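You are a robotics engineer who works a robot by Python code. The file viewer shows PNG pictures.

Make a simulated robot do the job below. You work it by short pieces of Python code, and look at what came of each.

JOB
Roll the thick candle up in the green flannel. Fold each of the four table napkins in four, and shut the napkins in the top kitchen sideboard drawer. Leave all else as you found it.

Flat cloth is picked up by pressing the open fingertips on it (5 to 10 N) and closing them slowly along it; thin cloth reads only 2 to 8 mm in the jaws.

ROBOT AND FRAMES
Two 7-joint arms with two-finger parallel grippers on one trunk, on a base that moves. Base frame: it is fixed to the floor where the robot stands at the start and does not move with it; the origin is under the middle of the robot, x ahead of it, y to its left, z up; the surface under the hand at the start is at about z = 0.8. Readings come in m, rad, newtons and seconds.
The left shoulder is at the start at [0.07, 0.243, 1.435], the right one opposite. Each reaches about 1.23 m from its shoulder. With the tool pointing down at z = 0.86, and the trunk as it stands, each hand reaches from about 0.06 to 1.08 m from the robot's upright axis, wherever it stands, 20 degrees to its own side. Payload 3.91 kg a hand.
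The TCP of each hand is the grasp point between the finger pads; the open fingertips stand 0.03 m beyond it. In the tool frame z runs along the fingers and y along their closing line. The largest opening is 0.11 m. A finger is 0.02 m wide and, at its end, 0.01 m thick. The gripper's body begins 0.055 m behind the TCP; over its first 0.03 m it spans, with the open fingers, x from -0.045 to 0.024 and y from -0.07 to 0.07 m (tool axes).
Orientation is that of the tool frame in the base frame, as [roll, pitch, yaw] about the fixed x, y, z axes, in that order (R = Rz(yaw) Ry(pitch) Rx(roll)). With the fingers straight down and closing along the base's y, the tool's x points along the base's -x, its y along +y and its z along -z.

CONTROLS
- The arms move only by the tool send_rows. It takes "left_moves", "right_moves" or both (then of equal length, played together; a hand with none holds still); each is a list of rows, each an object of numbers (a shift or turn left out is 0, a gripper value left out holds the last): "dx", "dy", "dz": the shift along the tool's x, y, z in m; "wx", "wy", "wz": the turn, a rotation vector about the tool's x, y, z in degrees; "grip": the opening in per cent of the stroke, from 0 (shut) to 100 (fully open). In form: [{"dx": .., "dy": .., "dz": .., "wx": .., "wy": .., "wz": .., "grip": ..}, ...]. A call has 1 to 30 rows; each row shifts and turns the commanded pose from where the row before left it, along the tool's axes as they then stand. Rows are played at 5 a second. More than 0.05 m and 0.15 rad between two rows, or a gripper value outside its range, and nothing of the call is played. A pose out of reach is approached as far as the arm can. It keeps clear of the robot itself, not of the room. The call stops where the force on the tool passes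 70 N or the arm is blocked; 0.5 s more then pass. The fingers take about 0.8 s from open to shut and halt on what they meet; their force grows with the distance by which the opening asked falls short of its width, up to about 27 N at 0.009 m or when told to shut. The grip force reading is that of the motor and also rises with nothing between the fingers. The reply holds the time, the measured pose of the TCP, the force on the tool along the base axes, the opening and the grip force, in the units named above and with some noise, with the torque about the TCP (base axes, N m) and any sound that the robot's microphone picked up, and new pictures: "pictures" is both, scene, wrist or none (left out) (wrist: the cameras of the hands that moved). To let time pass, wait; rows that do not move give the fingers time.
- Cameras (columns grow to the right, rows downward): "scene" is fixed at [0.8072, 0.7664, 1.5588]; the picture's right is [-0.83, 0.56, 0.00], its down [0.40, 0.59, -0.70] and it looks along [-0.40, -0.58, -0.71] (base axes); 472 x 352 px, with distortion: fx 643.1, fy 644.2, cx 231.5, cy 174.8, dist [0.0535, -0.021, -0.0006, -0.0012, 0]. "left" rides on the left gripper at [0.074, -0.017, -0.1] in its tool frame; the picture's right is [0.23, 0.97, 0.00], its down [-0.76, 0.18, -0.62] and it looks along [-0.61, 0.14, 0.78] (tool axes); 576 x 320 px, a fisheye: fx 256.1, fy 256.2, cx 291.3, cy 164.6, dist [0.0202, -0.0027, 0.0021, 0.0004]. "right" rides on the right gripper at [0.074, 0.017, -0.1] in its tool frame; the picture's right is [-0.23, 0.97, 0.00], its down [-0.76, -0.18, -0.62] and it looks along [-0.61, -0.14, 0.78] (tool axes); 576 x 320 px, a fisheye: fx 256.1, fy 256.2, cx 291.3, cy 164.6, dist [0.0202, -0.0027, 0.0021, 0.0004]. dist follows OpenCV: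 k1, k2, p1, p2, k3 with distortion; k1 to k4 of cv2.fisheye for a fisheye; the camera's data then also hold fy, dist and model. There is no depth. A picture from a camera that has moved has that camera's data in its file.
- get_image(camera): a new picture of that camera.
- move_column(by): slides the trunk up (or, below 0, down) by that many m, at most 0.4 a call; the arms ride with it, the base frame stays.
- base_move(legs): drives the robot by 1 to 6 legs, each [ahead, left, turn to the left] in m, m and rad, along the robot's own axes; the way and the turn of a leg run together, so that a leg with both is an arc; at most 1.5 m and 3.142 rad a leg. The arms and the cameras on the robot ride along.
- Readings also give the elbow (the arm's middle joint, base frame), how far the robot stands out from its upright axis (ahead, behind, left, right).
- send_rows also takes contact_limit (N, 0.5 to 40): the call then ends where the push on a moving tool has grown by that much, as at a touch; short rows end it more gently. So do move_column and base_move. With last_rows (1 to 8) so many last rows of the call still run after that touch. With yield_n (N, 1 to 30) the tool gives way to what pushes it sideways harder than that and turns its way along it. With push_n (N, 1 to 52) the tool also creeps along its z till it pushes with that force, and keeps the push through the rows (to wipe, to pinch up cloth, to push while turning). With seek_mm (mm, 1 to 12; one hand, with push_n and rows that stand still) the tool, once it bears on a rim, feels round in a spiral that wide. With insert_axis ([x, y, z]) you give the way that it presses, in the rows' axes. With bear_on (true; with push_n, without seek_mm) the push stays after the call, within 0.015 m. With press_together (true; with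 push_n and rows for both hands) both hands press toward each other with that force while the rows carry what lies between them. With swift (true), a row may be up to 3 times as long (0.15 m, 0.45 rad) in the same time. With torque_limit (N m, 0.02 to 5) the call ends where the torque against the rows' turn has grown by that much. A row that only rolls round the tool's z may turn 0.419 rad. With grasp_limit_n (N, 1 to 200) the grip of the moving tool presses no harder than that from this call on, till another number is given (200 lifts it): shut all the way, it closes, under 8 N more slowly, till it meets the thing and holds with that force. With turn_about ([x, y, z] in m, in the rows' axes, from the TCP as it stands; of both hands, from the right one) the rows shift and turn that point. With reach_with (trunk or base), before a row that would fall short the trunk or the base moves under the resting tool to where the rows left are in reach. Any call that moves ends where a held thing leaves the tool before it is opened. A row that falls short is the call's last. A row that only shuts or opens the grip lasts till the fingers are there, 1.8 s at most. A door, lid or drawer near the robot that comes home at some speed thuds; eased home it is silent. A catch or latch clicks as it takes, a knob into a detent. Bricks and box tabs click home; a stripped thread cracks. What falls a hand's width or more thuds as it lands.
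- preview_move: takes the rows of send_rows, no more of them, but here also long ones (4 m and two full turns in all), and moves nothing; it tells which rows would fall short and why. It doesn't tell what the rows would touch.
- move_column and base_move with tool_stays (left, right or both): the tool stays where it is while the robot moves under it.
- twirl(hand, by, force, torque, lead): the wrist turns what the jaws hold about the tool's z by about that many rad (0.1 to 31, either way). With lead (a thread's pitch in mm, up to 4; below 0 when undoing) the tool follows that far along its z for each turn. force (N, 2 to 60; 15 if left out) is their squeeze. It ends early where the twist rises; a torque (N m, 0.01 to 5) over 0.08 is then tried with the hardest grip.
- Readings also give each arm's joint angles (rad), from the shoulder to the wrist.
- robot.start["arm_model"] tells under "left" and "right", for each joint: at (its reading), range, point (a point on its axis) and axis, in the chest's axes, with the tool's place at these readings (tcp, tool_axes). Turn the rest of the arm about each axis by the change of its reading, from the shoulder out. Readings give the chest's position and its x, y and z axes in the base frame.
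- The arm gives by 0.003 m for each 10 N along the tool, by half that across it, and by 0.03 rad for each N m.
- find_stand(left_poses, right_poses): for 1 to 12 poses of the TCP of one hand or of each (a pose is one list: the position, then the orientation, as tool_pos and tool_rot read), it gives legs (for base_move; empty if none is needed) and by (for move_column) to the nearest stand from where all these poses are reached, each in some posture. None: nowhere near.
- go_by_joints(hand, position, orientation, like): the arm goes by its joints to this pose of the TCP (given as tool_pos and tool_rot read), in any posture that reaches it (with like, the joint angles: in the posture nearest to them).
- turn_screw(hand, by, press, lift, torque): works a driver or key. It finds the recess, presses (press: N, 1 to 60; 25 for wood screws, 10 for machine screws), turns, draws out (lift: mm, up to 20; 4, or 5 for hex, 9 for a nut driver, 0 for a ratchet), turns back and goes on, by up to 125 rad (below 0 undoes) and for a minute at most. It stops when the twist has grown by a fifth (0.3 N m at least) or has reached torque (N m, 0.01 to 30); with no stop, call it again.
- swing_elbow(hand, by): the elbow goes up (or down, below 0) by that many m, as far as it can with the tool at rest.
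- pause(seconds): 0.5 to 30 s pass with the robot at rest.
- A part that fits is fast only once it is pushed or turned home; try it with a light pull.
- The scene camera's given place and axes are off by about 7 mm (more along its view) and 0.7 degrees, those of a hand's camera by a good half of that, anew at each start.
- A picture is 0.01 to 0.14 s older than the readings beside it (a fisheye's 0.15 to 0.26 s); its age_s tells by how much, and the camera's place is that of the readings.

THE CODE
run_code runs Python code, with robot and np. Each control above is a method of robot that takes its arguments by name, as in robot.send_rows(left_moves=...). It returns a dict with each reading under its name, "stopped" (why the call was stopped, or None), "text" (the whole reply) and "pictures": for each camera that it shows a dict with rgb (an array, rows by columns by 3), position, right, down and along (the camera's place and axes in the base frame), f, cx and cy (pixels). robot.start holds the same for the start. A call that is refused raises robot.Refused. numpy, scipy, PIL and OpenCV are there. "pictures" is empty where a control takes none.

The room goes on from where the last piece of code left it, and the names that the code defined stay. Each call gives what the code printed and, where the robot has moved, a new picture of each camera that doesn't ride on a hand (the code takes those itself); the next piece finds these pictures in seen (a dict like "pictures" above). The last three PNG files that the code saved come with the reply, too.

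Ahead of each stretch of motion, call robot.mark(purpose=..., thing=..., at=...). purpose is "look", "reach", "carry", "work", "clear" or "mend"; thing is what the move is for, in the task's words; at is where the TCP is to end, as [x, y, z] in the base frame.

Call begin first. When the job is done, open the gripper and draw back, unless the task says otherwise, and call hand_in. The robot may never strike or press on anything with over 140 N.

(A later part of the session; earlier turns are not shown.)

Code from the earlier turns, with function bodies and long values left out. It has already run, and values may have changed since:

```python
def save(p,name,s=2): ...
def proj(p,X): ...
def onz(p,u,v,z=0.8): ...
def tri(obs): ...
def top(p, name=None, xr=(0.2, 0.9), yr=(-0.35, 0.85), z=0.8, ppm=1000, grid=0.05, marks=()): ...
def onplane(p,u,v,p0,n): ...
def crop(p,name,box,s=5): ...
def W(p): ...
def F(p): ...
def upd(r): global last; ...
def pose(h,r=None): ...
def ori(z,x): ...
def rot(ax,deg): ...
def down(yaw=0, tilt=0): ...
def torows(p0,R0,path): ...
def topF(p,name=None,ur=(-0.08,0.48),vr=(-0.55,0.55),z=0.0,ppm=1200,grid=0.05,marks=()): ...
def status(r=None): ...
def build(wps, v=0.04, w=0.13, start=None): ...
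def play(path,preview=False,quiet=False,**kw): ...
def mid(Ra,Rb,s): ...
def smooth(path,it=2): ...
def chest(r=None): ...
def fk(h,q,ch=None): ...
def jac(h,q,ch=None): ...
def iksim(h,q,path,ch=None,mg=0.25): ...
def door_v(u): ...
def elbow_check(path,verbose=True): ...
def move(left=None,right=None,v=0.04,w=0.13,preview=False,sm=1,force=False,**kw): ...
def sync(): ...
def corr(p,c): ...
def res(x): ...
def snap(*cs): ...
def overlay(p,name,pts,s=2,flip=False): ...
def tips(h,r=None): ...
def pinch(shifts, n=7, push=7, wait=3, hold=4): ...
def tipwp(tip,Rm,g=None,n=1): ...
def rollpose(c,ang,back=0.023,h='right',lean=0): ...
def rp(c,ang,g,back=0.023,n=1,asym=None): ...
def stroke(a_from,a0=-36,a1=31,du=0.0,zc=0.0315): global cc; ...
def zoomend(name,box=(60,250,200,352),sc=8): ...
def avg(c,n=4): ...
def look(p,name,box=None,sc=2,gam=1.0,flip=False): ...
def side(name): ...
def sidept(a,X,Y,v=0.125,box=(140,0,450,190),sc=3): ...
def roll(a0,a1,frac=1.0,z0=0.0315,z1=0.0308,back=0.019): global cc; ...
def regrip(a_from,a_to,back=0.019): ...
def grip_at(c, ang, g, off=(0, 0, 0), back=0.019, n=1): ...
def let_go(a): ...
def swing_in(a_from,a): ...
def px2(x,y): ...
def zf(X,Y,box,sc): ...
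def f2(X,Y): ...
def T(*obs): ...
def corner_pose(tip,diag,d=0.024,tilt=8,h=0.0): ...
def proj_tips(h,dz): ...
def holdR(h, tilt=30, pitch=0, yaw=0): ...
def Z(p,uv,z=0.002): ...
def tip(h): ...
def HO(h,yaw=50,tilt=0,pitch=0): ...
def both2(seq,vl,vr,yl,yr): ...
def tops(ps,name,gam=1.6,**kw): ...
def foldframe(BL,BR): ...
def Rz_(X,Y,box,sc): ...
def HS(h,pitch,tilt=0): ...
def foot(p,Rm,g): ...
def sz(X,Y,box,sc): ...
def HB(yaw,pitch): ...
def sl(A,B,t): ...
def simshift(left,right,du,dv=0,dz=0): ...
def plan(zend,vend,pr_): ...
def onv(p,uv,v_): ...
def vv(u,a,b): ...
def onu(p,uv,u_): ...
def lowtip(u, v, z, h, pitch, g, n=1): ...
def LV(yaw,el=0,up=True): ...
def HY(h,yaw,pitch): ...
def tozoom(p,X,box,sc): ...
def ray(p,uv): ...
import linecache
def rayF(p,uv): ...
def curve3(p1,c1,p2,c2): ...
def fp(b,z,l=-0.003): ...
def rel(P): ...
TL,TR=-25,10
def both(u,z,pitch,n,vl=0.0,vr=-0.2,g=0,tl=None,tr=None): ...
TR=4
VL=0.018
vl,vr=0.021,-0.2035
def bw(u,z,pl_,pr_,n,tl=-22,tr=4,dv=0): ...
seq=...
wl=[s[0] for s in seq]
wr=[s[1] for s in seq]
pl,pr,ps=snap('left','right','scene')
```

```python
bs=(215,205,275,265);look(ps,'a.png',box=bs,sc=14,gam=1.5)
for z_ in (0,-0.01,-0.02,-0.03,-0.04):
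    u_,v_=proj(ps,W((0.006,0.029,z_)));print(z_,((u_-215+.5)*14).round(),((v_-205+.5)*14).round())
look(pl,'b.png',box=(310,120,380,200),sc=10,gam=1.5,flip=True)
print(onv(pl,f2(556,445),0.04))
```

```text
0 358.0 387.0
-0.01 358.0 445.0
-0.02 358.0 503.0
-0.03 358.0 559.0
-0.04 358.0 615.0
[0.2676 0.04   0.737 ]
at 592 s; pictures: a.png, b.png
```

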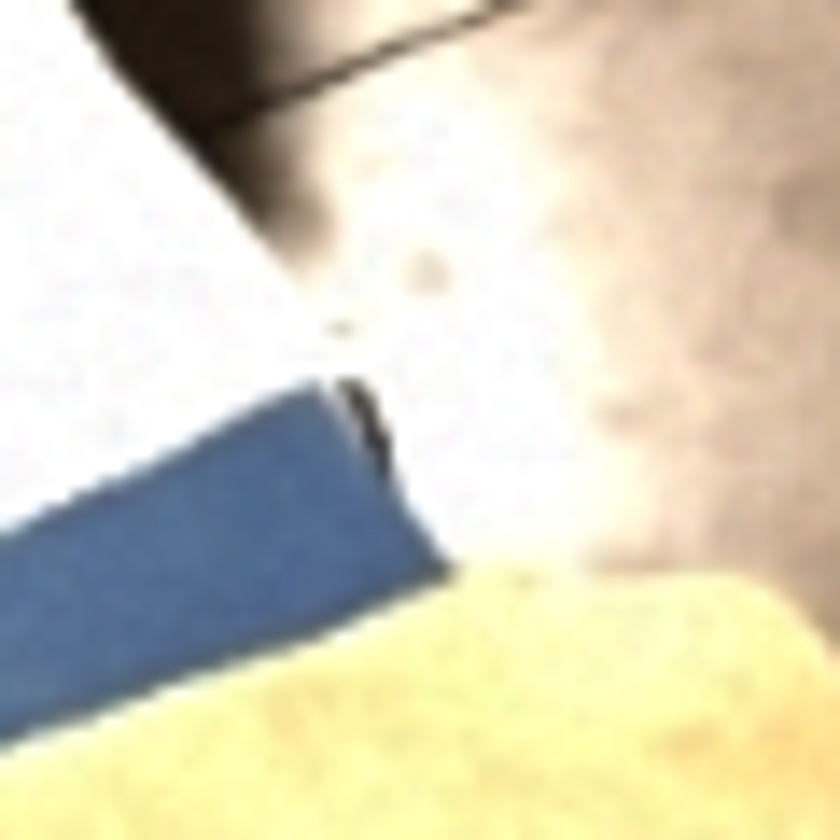

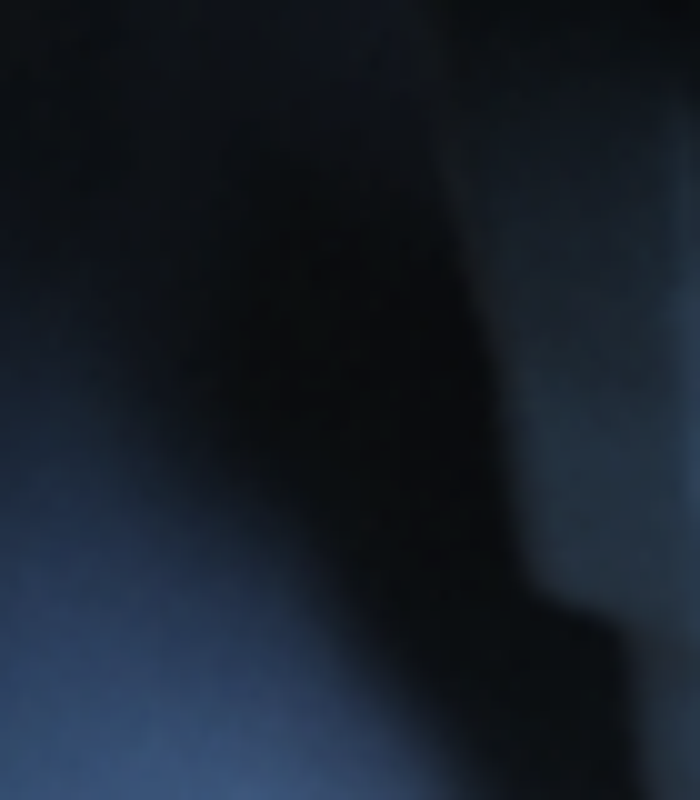

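```python
a,b=bw(0.224,0.033,-12,-22,3)
move(left=[a],right=[b])
pl,pr,ps=snap('left','right','scene')
look(ps,'a.png',box=(150,140,290,280),sc=7,gam=2.0);tops([ps,pr,pl],'b.png',gam=1.3,ur=(-0.06,0.3),vr=(-0.28,0.08),ppm=1300)
```

```text
["left joints allow a turn about the tool's z of: [2.269, -3.665]", "right joints allow a turn about the tool's z of: [4.014, -1.745]", 'stops so far: 1']
t 592.7 stopped None
left p [0.2293 0.0097 0.0599] z [-0.19  0.38 -0.9 ] x [0.08 0.92 0.37] gap 0.0018 gf 27.1 F [-0.2  0.4  0.5] elb [-0.05  0.27  0.46] q [ 1.27  0.01 -1.92  0.87  1.47 -1.54 -0.68]
right p [ 0.2355 -0.2059  0.0603] z [-0.37  0.07 -0.93] x [-0.02 -1.   -0.06] gap 0.0018 gf 21.3 F [0.6 1.1 0.1] elb [-0.12 -0.42  0.45] q [ 1.18  0.53 -1.63  1.04  1.64 -1.47 -1.07]
at 593 s; pictures: scene, a.png, b.png
```

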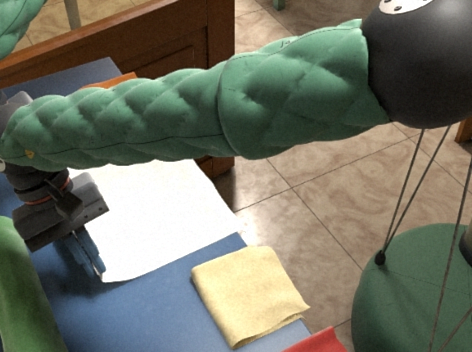

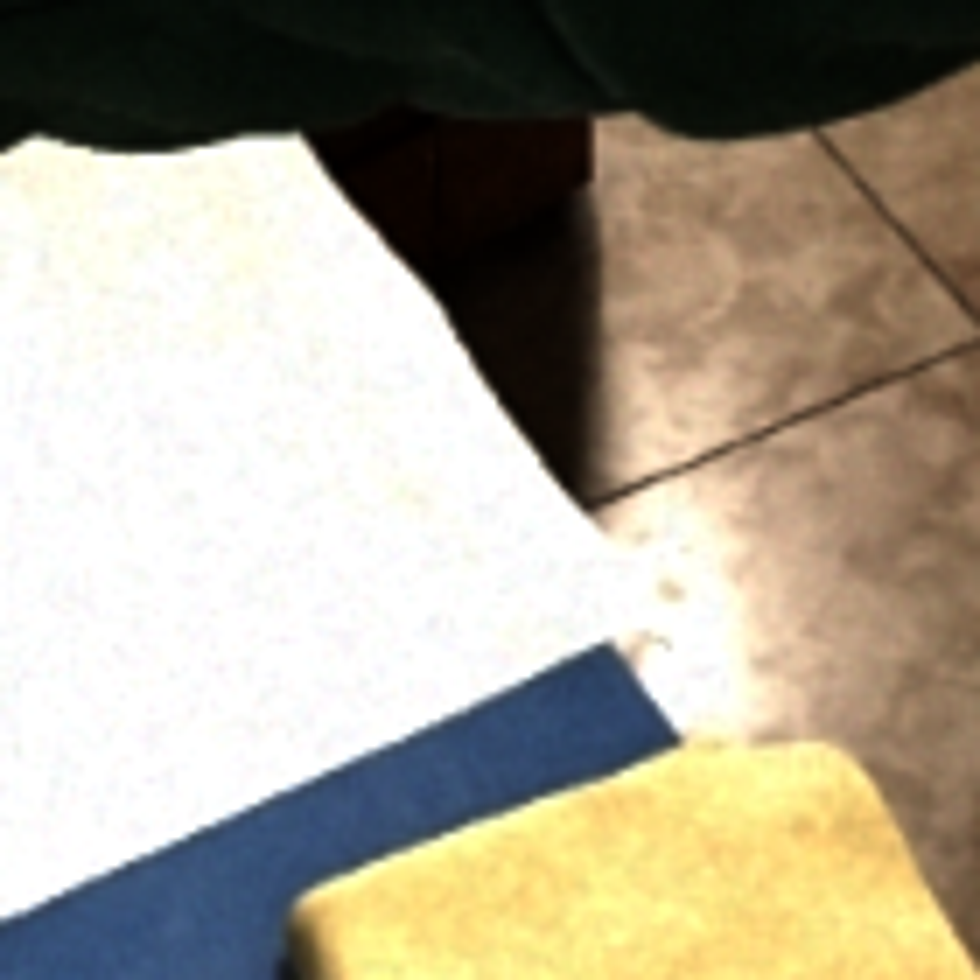

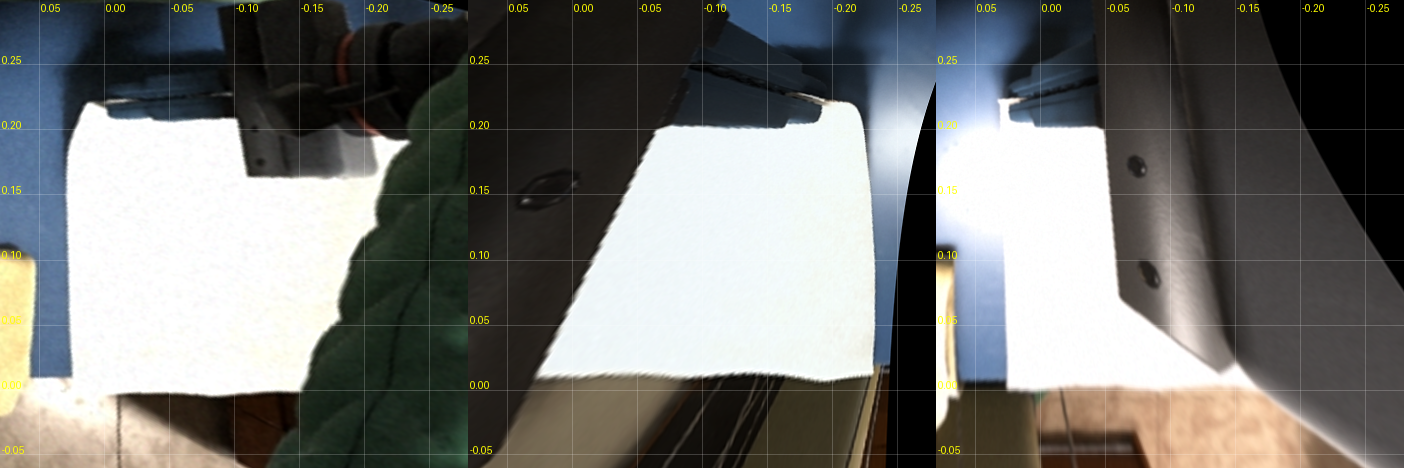

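```python
seq=[bw(0.229,0.036,-12,-22,1)]+[bw(u,z,max(p,-10),p,n) for u,z,p,n in [(0.195,.078,-13,3),(0.153,.109,0,3),(0.124,.103,8,2),(0.096,.082,22,2),(0.068,.056,42,3),(0.043,.032,58,3),(0.028,.019,66,2)]]
wl=[s[0] for s in seq];wr=[s[1] for s in seq]
move(left=wl,right=wr,preview=True)
robot.mark(purpose='work',thing='white napkin, first fold',at=list(W(wr[-1][0])))
move(left=wl,right=wr)
pl,pr,ps=snap('left','right','scene')
look(ps,'a.png',box=(90,70,310,290),sc=5,gam=2.0);look(pl,'b.png',sc=2,gam=1.6,flip=True);look(pr,'c.png',sc=2,gam=1.6,flip=True)
```

```text
left elbow clearance 0.48 at [-0.03  0.37  0.53] end [-0.05  0.3   0.44] minz 0.44 q_end [ 1.24  0.05 -2.34  1.67  0.3  -1.84  0.81] least margin j6 0.17
   right elbow clearance 0.15 at [-0.27 -0.62  0.45] end [-0.35 -0.61  0.36] minz 0.36 q_end [ 0.67  0.97 -1.62  1.94 -0.63 -1.01  0.36] least margin j4 0.52
19 rows: every row is in reach
   ["left joints allow a turn about the tool's z of: [4.014, -3.491]", "right joints allow a turn about the tool's z of: [4.887, -3.84]", 'stops so far: 1']
t 597.0 stopped None
left p [0.0022 0.0094 0.0311] z [ 0.84  0.38 -0.38] x [-0.34  0.93  0.15] gap 0.0018 gf 27.2 F [1.3 1.4 1.3] elb [-0.06  0.3   0.44] q [ 1.26  0.04 -2.35  1.68  0.32 -1.84  0.83]
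right p [-0.     -0.2052  0.0319] z [ 0.91  0.07 -0.41] x [ 0.06 -1.   -0.03] gap 0.0018 gf 22.0 F [-0.1  1.2 -0.8] elb [-0.36 -0.61  0.37] q [ 0.65  0.97 -1.6   1.95 -0.64 -1.    0.35]
at 597 s; pictures: scene, a.png, b.png, c.png
```

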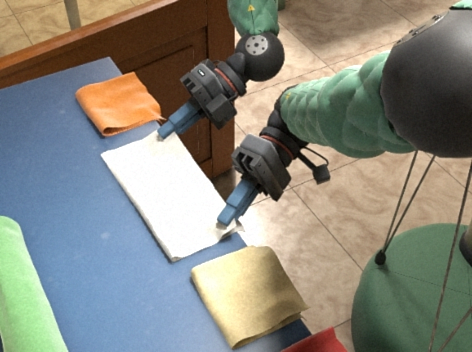

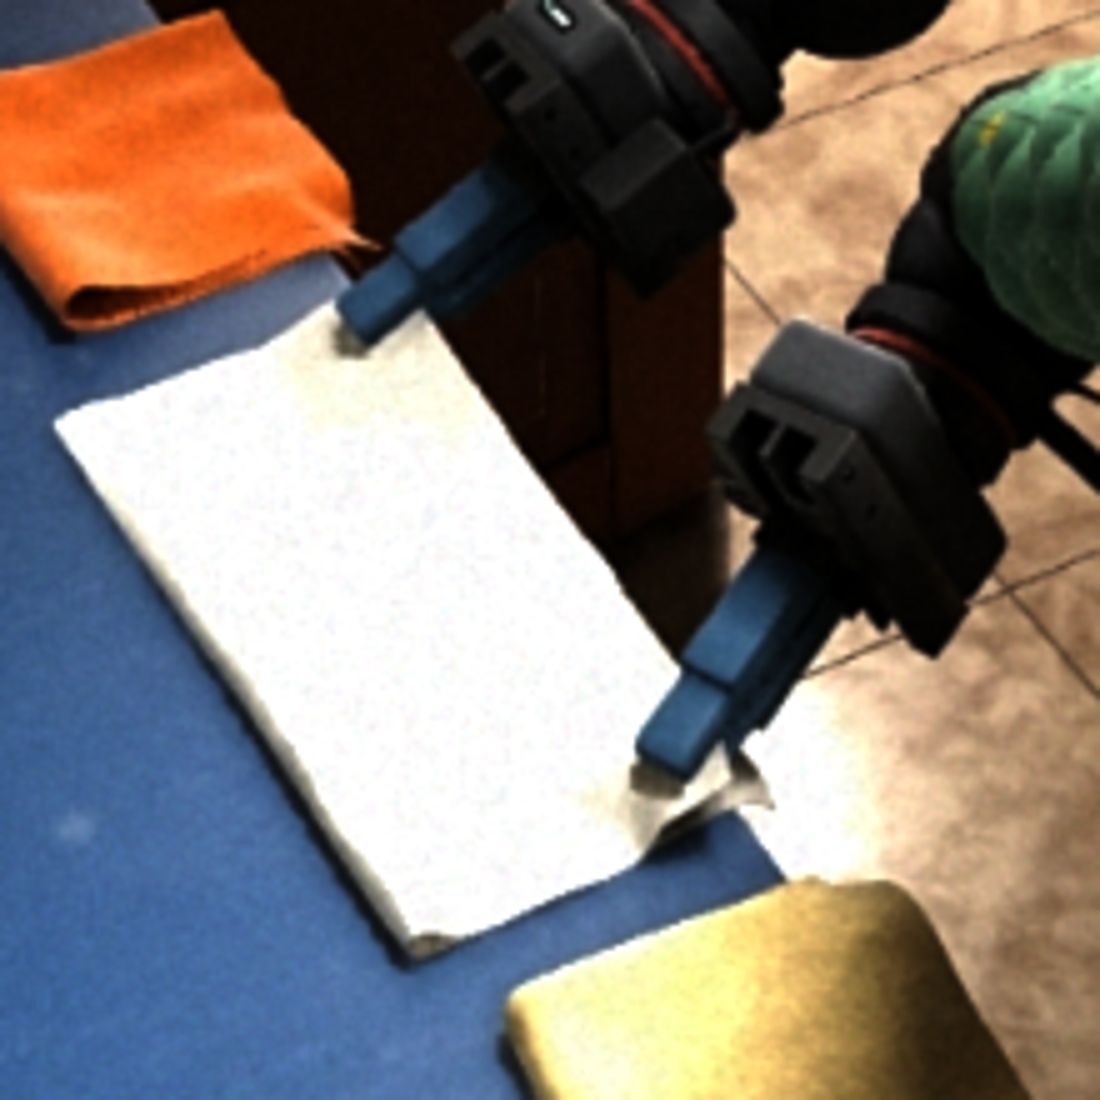

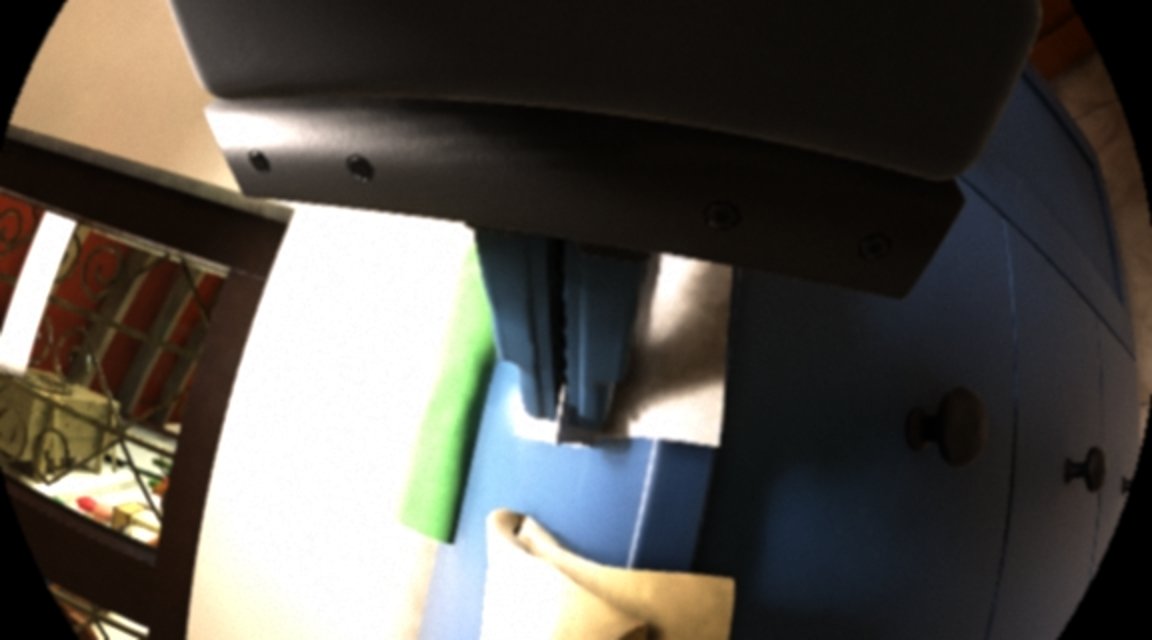

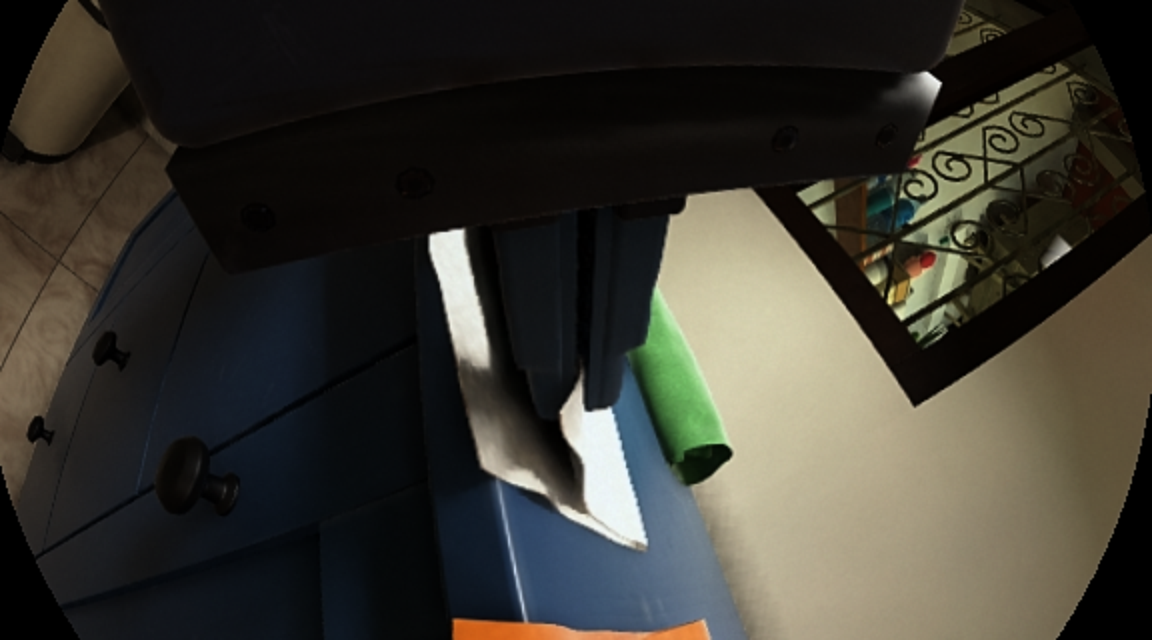

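```python
bs=(90,70,310,290)
print('lower L');T((pl,f2(720,447)),(ps,sz(773,810,bs,5)))
print('upper L');T((pl,f2(557,443)),(ps,sz(727,772,bs,5)))
print('lower R',onv(pr,f2(480,466),-0.232),'upper R',onv(pr,f2(561,415),-0.226), onv(pr,f2(582,370),-0.215))
print('fold',Z(ps,sz(410,945,bs,5),0.006),Z(ps,sz(55,425,bs,5),0.006),Z(pr,f2(646,548),0.004))
print(tip('left'),tip('right'))
look(pl,'a.png',box=(200,70,330,160),sc=8,gam=1.0,flip=True);look(pr,'b.png',box=(240,35,370,160),sc=7,gam=1.0,flip=True)
```

```text
lower L
[-0.0058  0.0233 -0.0139] [[np.float64(1.3), np.float64(3.0)], [np.float64(0.7), np.float64(0.9)]]
upper L
[0.0145 0.0305 0.0237] [[np.float64(1.0), np.float64(2.4)], [np.float64(0.5), np.float64(0.8)]]
lower R [-0.0004 -0.232   0.0052] upper R [ 0.0032 -0.226   0.0256] [ 0.0063 -0.215   0.0326]
fold [0.1196 0.0281 0.006 ] [ 0.1325 -0.2297  0.006 ] [ 0.1425 -0.2257  0.004 ]
[0.0275 0.0207 0.0197] [ 0.0273 -0.2031  0.0197]
at 597 s; pictures: a.png, b.png
```

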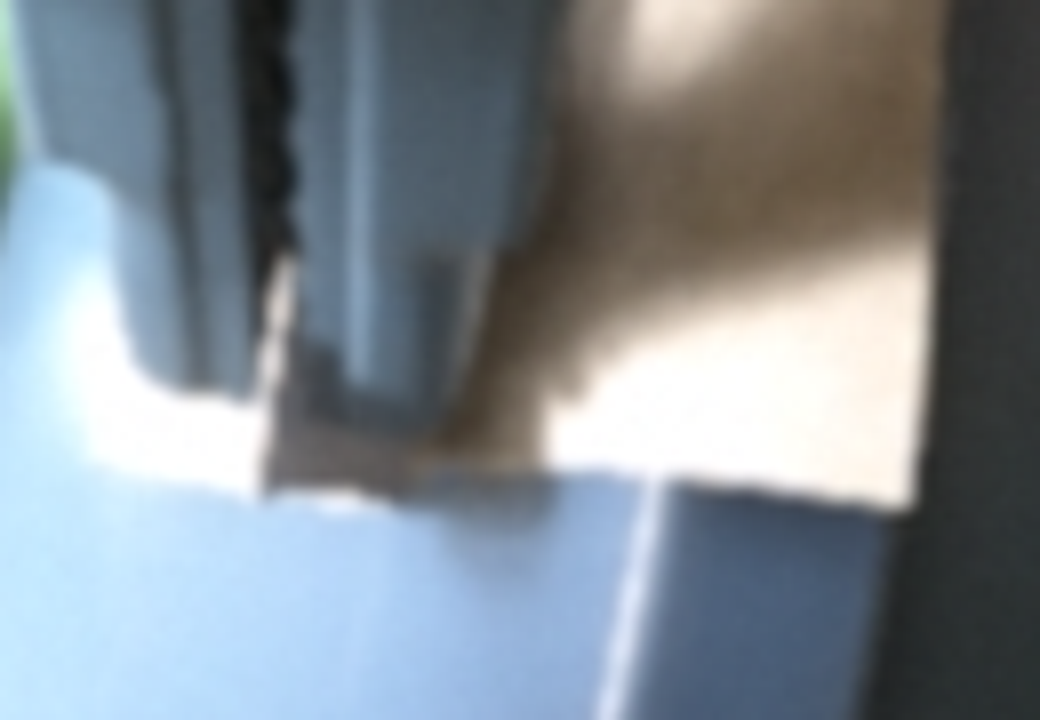

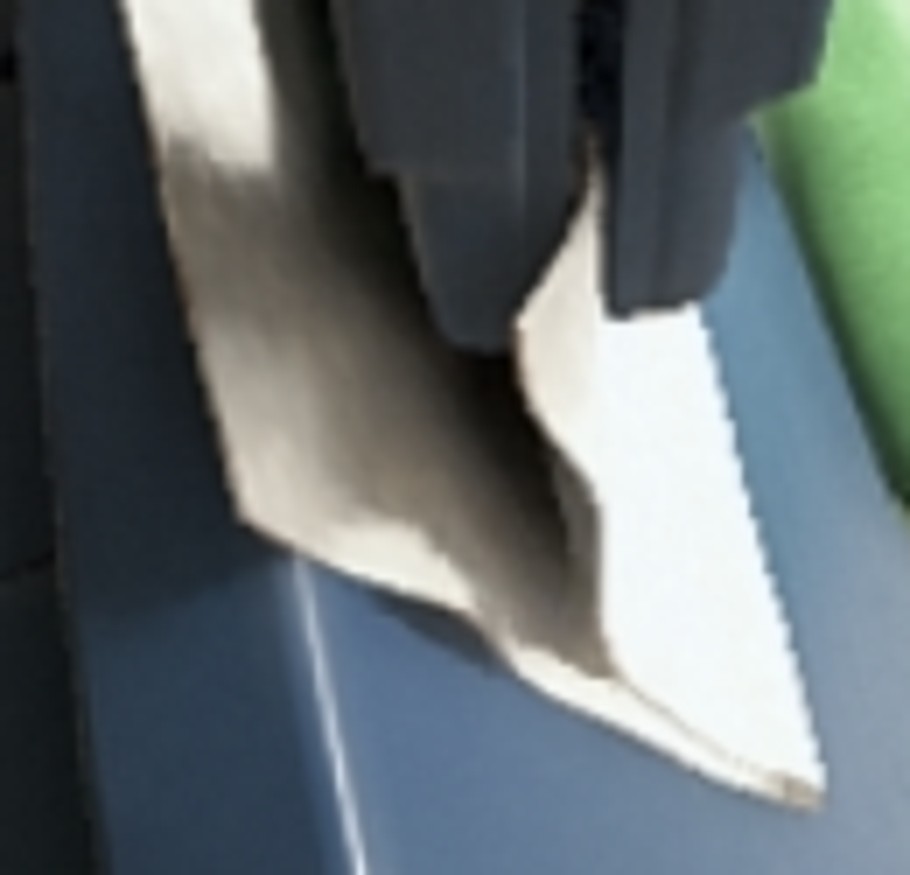

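```python
def rel_wp(h,u,v,z,pitch,tilt,g,n):
    a=np.radians(pitch);nn=np.array([np.cos(a),0,np.sin(a)])
    return tipwp(np.array([u,v,z])+g/2*nn,HS(h,pitch,tilt),g,n)
robot.mark(purpose='work',thing='white napkin, first fold',at=list(W((-0.01,0.01,0.03))))
wl=[rel_wp('left',0.015,0.021,0.017,69,-22,0,2)];wr=[rel_wp('right',0.0245,vr,0.017,69,4,0,2)]
move(left=wl,right=wr)
robot.mark(purpose='clear',thing='white napkin',at=list(W((-0.07,0.0,0.04))))
wl=[rel_wp('left',0.014,0.021,0.0165,72,-22,0.022,3),rel_wp('left',-0.012,0.014,0.015,74,-20,0.024,2),rel_wp('left',-0.045,0.0,0.018,72,-14,0.026,2)]
wr=[rel_wp('right',0.0235,vr,0.0165,73,4,0.022,3),rel_wp('right',-0.004,vr,0.016,77,4,0.024,2),rel_wp('right',-0.04,vr,0.02,74,4,0.026,2)]
move(left=wl,right=wr)
pl,pr,ps=snap('left','right','scene')
look(ps,'a.png',box=(90,70,310,290),sc=5,gam=2.0);look(pl,'b.png',sc=2,gam=1.6,flip=True);look(pr,'c.png',sc=2,gam=1.6,flip=True)
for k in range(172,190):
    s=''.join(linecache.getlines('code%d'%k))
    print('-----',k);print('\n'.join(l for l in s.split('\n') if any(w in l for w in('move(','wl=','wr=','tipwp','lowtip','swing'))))
```

```text
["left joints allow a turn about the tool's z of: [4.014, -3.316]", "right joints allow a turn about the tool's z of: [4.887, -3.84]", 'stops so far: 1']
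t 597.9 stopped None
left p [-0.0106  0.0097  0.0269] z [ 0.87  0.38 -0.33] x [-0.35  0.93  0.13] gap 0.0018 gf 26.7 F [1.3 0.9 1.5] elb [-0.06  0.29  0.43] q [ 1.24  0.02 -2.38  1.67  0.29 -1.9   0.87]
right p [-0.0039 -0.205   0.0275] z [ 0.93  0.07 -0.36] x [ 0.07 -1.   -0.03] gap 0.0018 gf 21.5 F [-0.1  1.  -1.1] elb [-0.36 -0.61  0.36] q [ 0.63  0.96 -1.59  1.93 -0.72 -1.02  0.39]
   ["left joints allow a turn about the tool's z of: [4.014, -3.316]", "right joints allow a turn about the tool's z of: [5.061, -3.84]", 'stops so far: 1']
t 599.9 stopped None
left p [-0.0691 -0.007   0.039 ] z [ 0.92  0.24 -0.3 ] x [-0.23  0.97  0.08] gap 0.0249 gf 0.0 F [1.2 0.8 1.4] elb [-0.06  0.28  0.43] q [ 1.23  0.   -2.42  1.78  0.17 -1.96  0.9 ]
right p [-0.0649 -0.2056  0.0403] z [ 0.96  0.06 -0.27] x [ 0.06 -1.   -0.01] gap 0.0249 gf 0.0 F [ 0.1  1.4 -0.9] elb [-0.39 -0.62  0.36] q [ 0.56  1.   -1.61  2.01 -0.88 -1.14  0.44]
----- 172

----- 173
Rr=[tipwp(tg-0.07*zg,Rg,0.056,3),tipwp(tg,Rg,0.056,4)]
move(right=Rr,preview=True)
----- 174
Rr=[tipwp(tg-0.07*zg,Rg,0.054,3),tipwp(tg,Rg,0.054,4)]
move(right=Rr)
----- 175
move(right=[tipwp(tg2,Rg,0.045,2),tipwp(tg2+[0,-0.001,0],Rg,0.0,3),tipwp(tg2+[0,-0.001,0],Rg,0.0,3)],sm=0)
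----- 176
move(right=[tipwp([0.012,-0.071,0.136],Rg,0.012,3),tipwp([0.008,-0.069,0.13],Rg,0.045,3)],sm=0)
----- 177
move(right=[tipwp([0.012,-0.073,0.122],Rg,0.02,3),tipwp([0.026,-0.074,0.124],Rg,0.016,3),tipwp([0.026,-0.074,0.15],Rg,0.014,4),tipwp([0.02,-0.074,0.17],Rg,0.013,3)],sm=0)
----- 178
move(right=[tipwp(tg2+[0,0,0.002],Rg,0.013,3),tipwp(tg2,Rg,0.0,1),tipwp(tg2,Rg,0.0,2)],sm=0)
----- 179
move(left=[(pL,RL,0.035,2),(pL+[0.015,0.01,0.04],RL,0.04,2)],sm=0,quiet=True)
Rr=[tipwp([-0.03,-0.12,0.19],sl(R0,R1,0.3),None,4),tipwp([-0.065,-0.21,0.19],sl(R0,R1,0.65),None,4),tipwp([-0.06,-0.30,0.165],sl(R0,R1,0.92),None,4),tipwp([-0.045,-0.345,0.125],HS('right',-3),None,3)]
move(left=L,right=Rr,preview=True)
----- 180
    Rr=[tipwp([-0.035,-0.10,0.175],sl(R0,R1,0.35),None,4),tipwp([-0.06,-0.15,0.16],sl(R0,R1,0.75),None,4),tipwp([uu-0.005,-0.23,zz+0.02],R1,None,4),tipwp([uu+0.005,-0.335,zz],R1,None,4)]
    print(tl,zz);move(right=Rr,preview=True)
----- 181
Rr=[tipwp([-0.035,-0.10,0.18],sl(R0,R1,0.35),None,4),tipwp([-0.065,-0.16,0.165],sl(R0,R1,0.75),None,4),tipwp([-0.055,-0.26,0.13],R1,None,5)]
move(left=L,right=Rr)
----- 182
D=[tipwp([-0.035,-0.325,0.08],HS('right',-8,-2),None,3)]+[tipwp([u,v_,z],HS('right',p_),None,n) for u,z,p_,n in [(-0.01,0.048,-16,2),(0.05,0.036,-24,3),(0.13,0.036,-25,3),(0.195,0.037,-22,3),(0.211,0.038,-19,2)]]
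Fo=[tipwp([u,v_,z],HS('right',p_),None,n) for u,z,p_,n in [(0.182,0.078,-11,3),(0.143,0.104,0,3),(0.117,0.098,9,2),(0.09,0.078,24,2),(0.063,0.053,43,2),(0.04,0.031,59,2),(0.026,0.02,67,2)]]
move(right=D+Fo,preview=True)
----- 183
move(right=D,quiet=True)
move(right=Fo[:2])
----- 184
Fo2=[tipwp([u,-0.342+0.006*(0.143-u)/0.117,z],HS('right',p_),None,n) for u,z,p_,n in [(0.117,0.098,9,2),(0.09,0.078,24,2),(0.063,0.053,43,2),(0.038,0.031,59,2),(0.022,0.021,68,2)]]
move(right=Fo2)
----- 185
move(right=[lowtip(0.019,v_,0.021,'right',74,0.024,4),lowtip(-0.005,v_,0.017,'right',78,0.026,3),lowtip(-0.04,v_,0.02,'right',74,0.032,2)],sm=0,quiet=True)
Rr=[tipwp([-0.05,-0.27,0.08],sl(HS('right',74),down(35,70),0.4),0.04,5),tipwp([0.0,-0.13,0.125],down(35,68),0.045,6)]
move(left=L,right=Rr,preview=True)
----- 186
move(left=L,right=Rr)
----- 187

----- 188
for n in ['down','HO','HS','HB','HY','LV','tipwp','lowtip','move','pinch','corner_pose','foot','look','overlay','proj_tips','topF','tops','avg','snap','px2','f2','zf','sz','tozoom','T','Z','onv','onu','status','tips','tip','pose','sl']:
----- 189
at 600 s; pictures: scene, a.png, b.png, c.png
```

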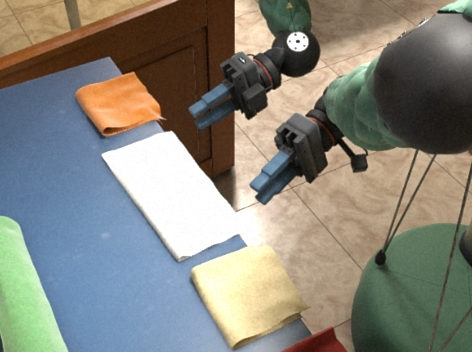

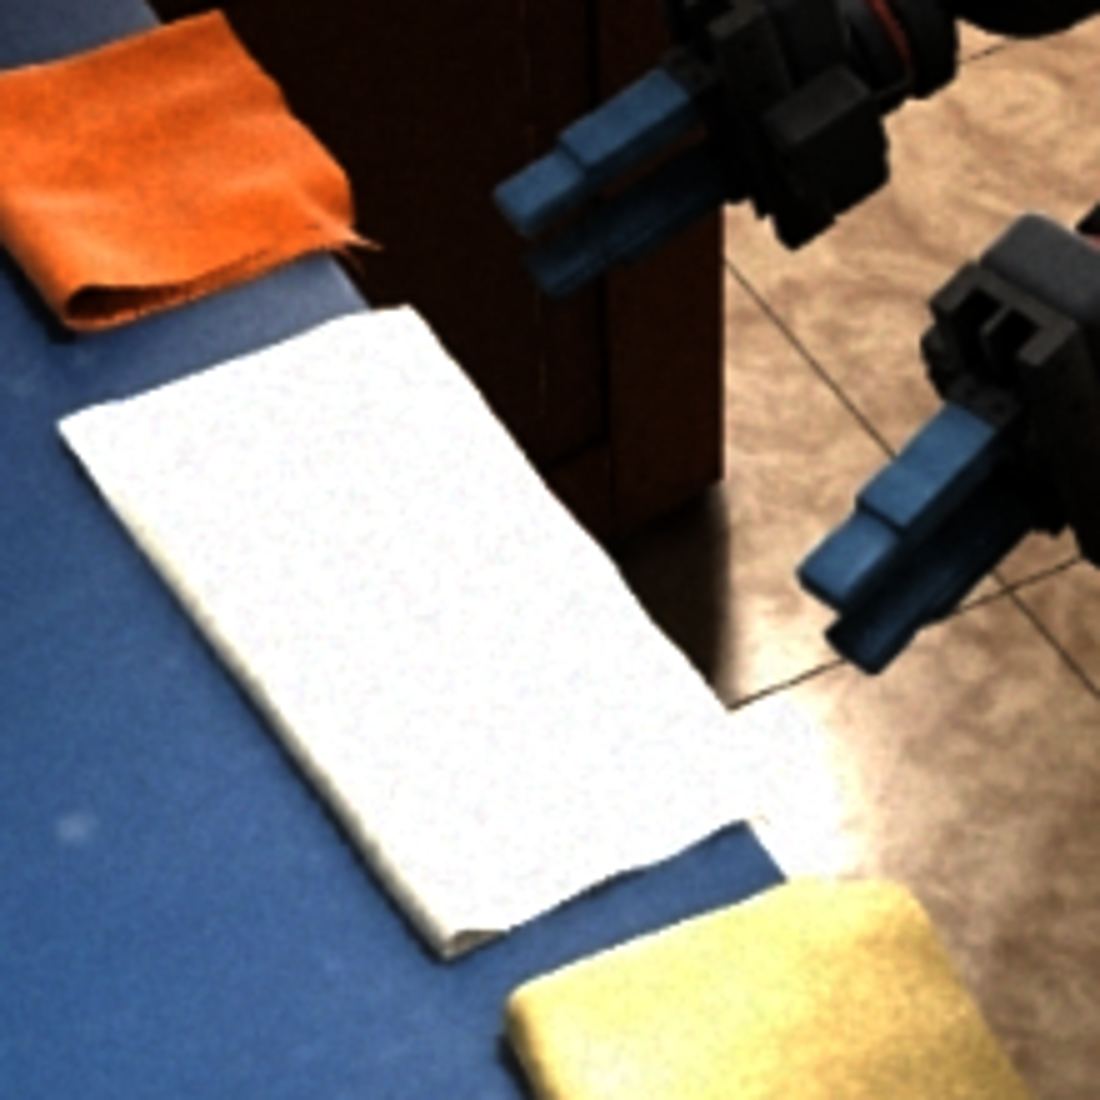

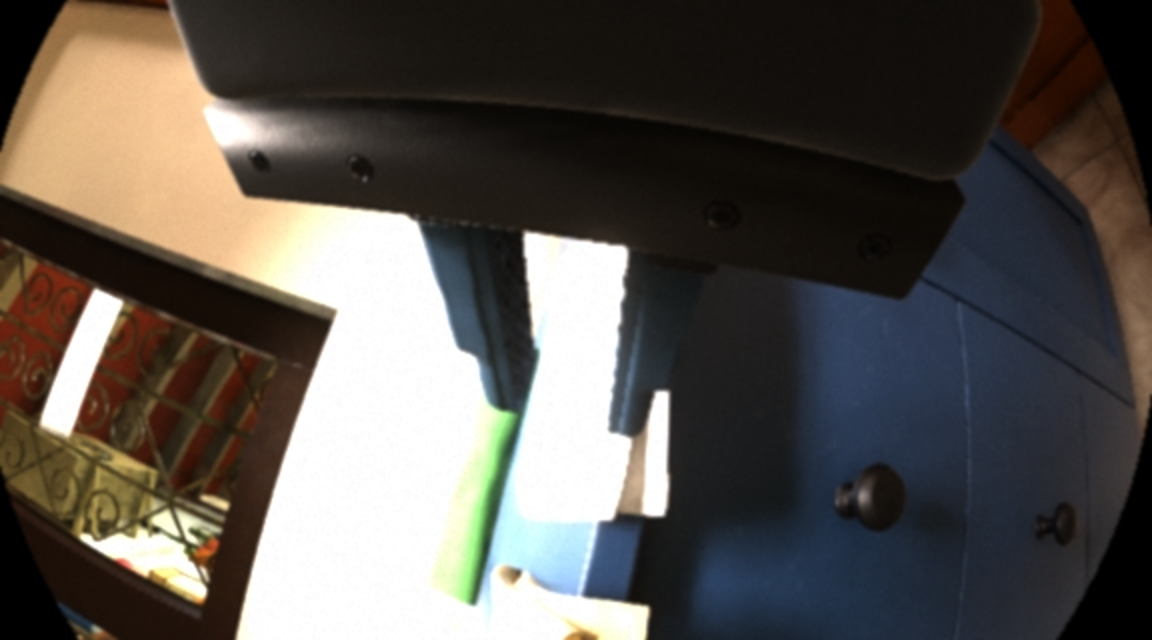

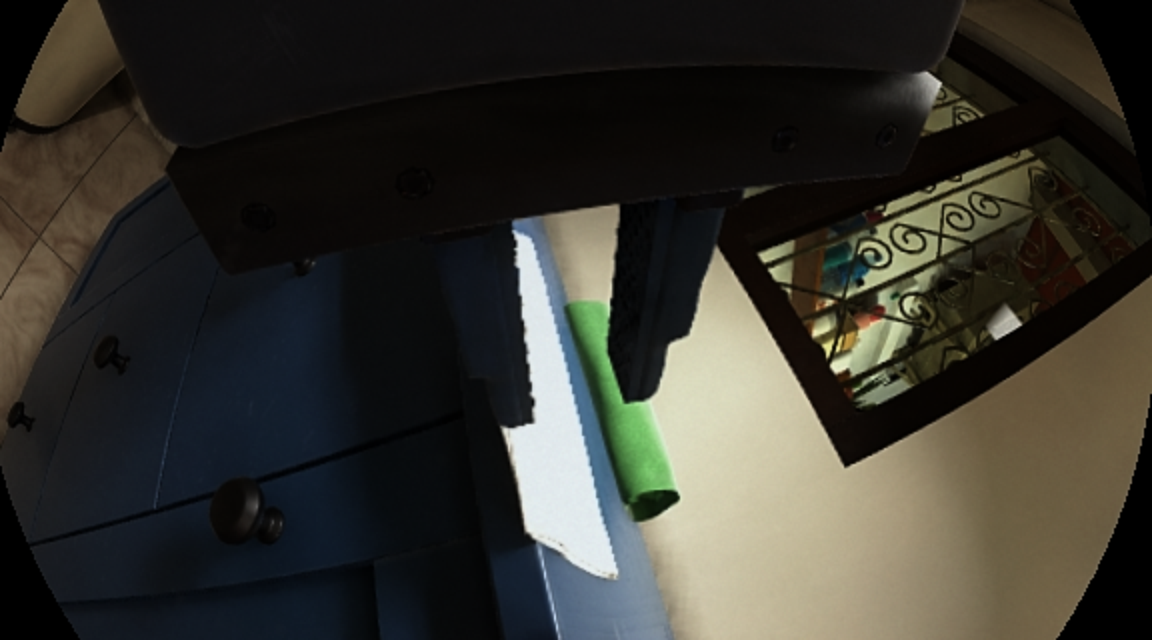

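```python
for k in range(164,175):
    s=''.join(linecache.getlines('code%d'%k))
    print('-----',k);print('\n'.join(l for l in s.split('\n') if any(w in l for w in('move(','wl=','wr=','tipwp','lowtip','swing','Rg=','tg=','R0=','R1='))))
tops([ps,pr,pl],'b.png',gam=1.6,ur=(-0.06,0.2),vr=(-0.28,0.08),ppm=1300)
look(pl,'a.png',box=(220,30,340,140),sc=8,gam=2.0,flip=True)
print(onv(pl,f2(667,516),0.028),onv(pl,f2(615,519),0.03))
```

```text
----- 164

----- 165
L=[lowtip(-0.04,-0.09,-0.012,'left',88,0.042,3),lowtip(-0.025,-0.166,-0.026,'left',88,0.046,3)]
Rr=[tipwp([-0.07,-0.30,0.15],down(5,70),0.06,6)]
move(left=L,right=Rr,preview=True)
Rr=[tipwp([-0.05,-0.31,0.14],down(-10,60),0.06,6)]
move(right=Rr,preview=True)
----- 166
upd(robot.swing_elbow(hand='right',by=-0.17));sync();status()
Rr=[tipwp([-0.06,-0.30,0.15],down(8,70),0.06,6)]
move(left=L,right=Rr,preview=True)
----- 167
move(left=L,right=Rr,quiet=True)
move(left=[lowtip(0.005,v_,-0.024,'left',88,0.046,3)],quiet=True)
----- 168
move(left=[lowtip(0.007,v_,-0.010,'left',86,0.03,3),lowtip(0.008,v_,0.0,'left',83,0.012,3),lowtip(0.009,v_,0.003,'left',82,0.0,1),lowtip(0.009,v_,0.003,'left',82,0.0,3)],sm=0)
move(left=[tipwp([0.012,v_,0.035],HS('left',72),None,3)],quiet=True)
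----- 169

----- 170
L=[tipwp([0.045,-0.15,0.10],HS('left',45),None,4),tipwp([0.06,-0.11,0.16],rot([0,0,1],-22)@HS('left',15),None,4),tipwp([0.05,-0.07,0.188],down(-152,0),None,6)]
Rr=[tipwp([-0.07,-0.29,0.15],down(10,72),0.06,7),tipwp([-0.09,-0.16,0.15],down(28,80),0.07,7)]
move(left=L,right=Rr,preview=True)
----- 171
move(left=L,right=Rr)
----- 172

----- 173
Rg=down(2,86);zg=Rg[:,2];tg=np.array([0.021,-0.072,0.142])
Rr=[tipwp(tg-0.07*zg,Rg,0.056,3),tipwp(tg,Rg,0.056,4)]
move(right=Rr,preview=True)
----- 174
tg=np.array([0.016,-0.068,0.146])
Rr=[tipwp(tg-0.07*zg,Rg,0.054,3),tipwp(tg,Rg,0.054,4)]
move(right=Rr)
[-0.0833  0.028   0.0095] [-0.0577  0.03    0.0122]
at 600 s; pictures: b.png, a.png
```

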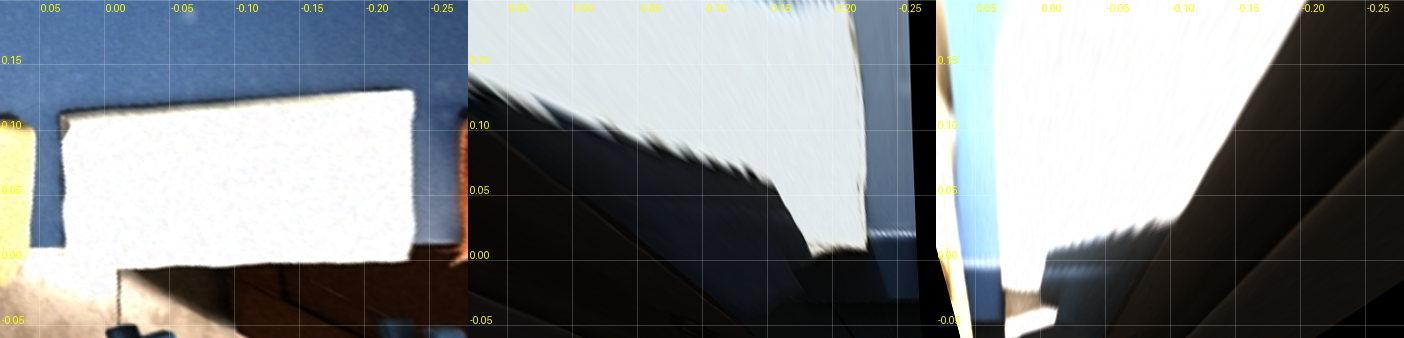

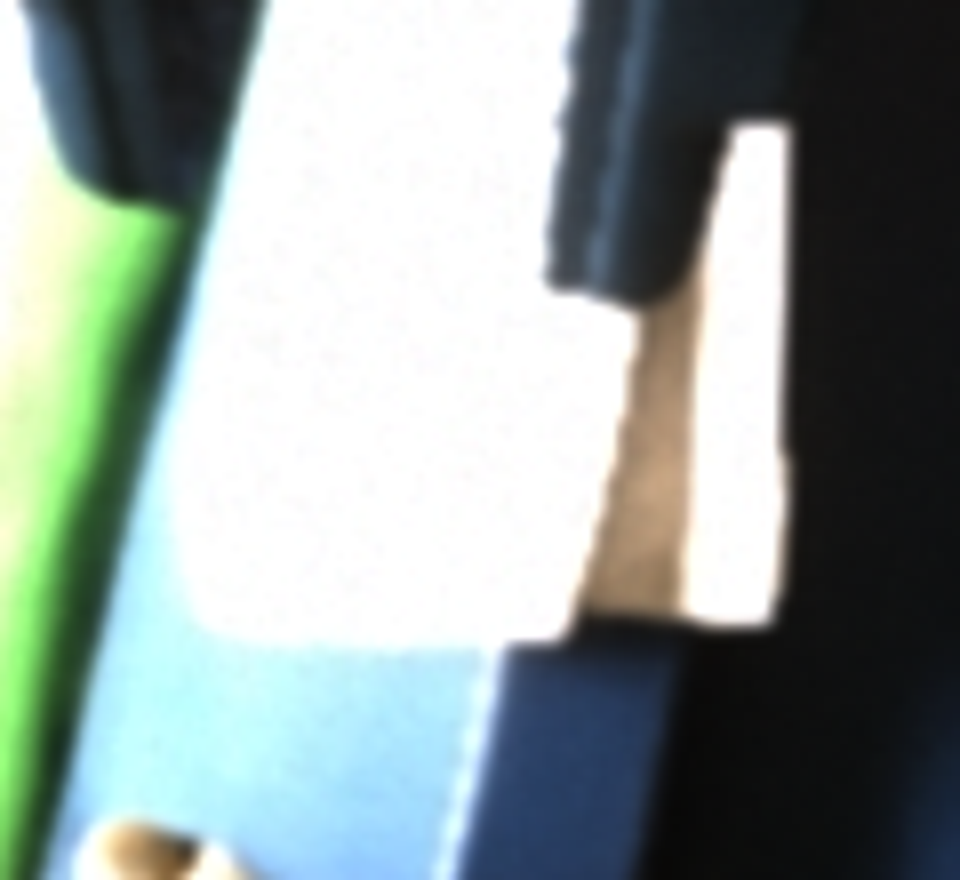

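```python
v_=-0.168
L=[lowtip(-0.045,-0.08,-0.008,'left',86,0.04,3),lowtip(-0.028,v_+0.004,-0.026,'left',88,0.046,3),lowtip(0.005,v_,-0.024,'left',88,0.046,3)]
Rr=[tipwp([-0.055,-0.27,0.10],sl(pose('right')[1],down(8,70),0.5),0.045,5),tipwp([-0.06,-0.30,0.15],down(8,70),0.06,5)]
move(left=L,right=Rr,preview=True)
```

```text
left elbow clearance 0.48 at [-0.19  0.37  0.25] end [-0.19  0.27  0.24] minz 0.24 q_end [ 0.79  0.02 -1.96  1.36 -0.69 -1.66  0.45] least margin j6 0.05
   right elbow clearance 0.10 at [-0.48 -0.7   0.48] end [-0.48 -0.7   0.48] minz 0.36 q_end [ 0.43  1.31 -1.35  2.24 -0.75 -0.89  1.9 ] least margin j4 0.28
15 rows: every row is in reach
at 600 s; pictures: scene
```

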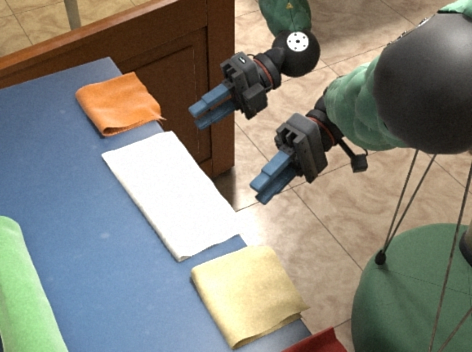

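```python
robot.mark(purpose='reach',thing='white napkin (right elbow kept off the door)',at=list(W(L[-1][0])))
upd(robot.swing_elbow(hand='right',by=-0.17));sync();status()
move(left=L,right=Rr,preview=True)
```

```text
t 602.9 stopped None
left p [-0.0693 -0.0069  0.0392] z [ 0.92  0.24 -0.3 ] x [-0.22  0.97  0.08] gap 0.0249 gf 0.0 F [1.1 1.  1.1] elb [-0.06  0.28  0.43] q [ 1.23  0.   -2.42  1.78  0.17 -1.96  0.9 ]
right p [-0.0647 -0.2049  0.0411] z [ 0.96  0.06 -0.27] x [ 0.06 -1.   -0.01] gap 0.0249 gf 0.0 F [-0.1  1.3 -1.4] elb [-0.67 -0.48  0.19] q [-0.3   0.61 -0.44  2.01 -0.88 -0.54 -0.2 ]
   left elbow clearance 0.48 at [-0.19  0.37  0.25] end [-0.19  0.27  0.25] minz 0.24 q_end [ 0.79  0.02 -1.97  1.36 -0.69 -1.66  0.45] least margin j6 0.06
   right elbow clearance 0.34 at [-0.71 -0.51  0.22] end [-0.73 -0.5   0.22] minz 0.19 q_end [-0.48  0.62 -0.03  2.23 -0.   -0.48  0.56] least margin j4 0.28
15 rows: every row is in reach
at 603 s; pictures: scene
```

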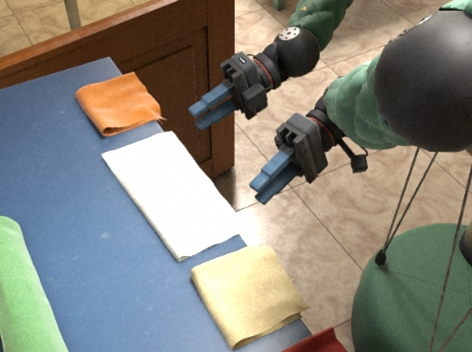

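```python
move(left=L,right=Rr)
pl,pr,ps=snap('left','right','scene')
look(ps,'a.png',box=(90,70,310,290),sc=4,gam=2.0);look(pl,'b.png',box=(200,30,380,200),sc=6,gam=1.6,flip=True)
```

```text
["left joints allow a turn about the tool's z of: [3.84, -2.793]", "right joints allow a turn about the tool's z of: [2.269, -4.887]", 'stops so far: 1']
t 606.4 stopped None
left p [-0.0232 -0.1682  0.0007] z [ 1.    0.01 -0.04] x [-0.01  1.   -0.  ] gap 0.0469 gf 0.0 F [1.7 1.  1.4] elb [-0.17  0.26  0.26] q [ 0.84 -0.01 -2.04  1.37 -0.61 -1.71  0.5 ]
right p [-0.0876 -0.3048  0.1597] z [ 0.93  0.14 -0.34] x [-0.34 -0.05 -0.94] gap 0.0598 gf 0.1 F [-0.8  1.6 -1.1] elb [-0.74 -0.5   0.23] q [-0.5   0.63 -0.02  2.24 -0.   -0.47  0.57]
at 606 s; pictures: scene, a.png, b.png
```

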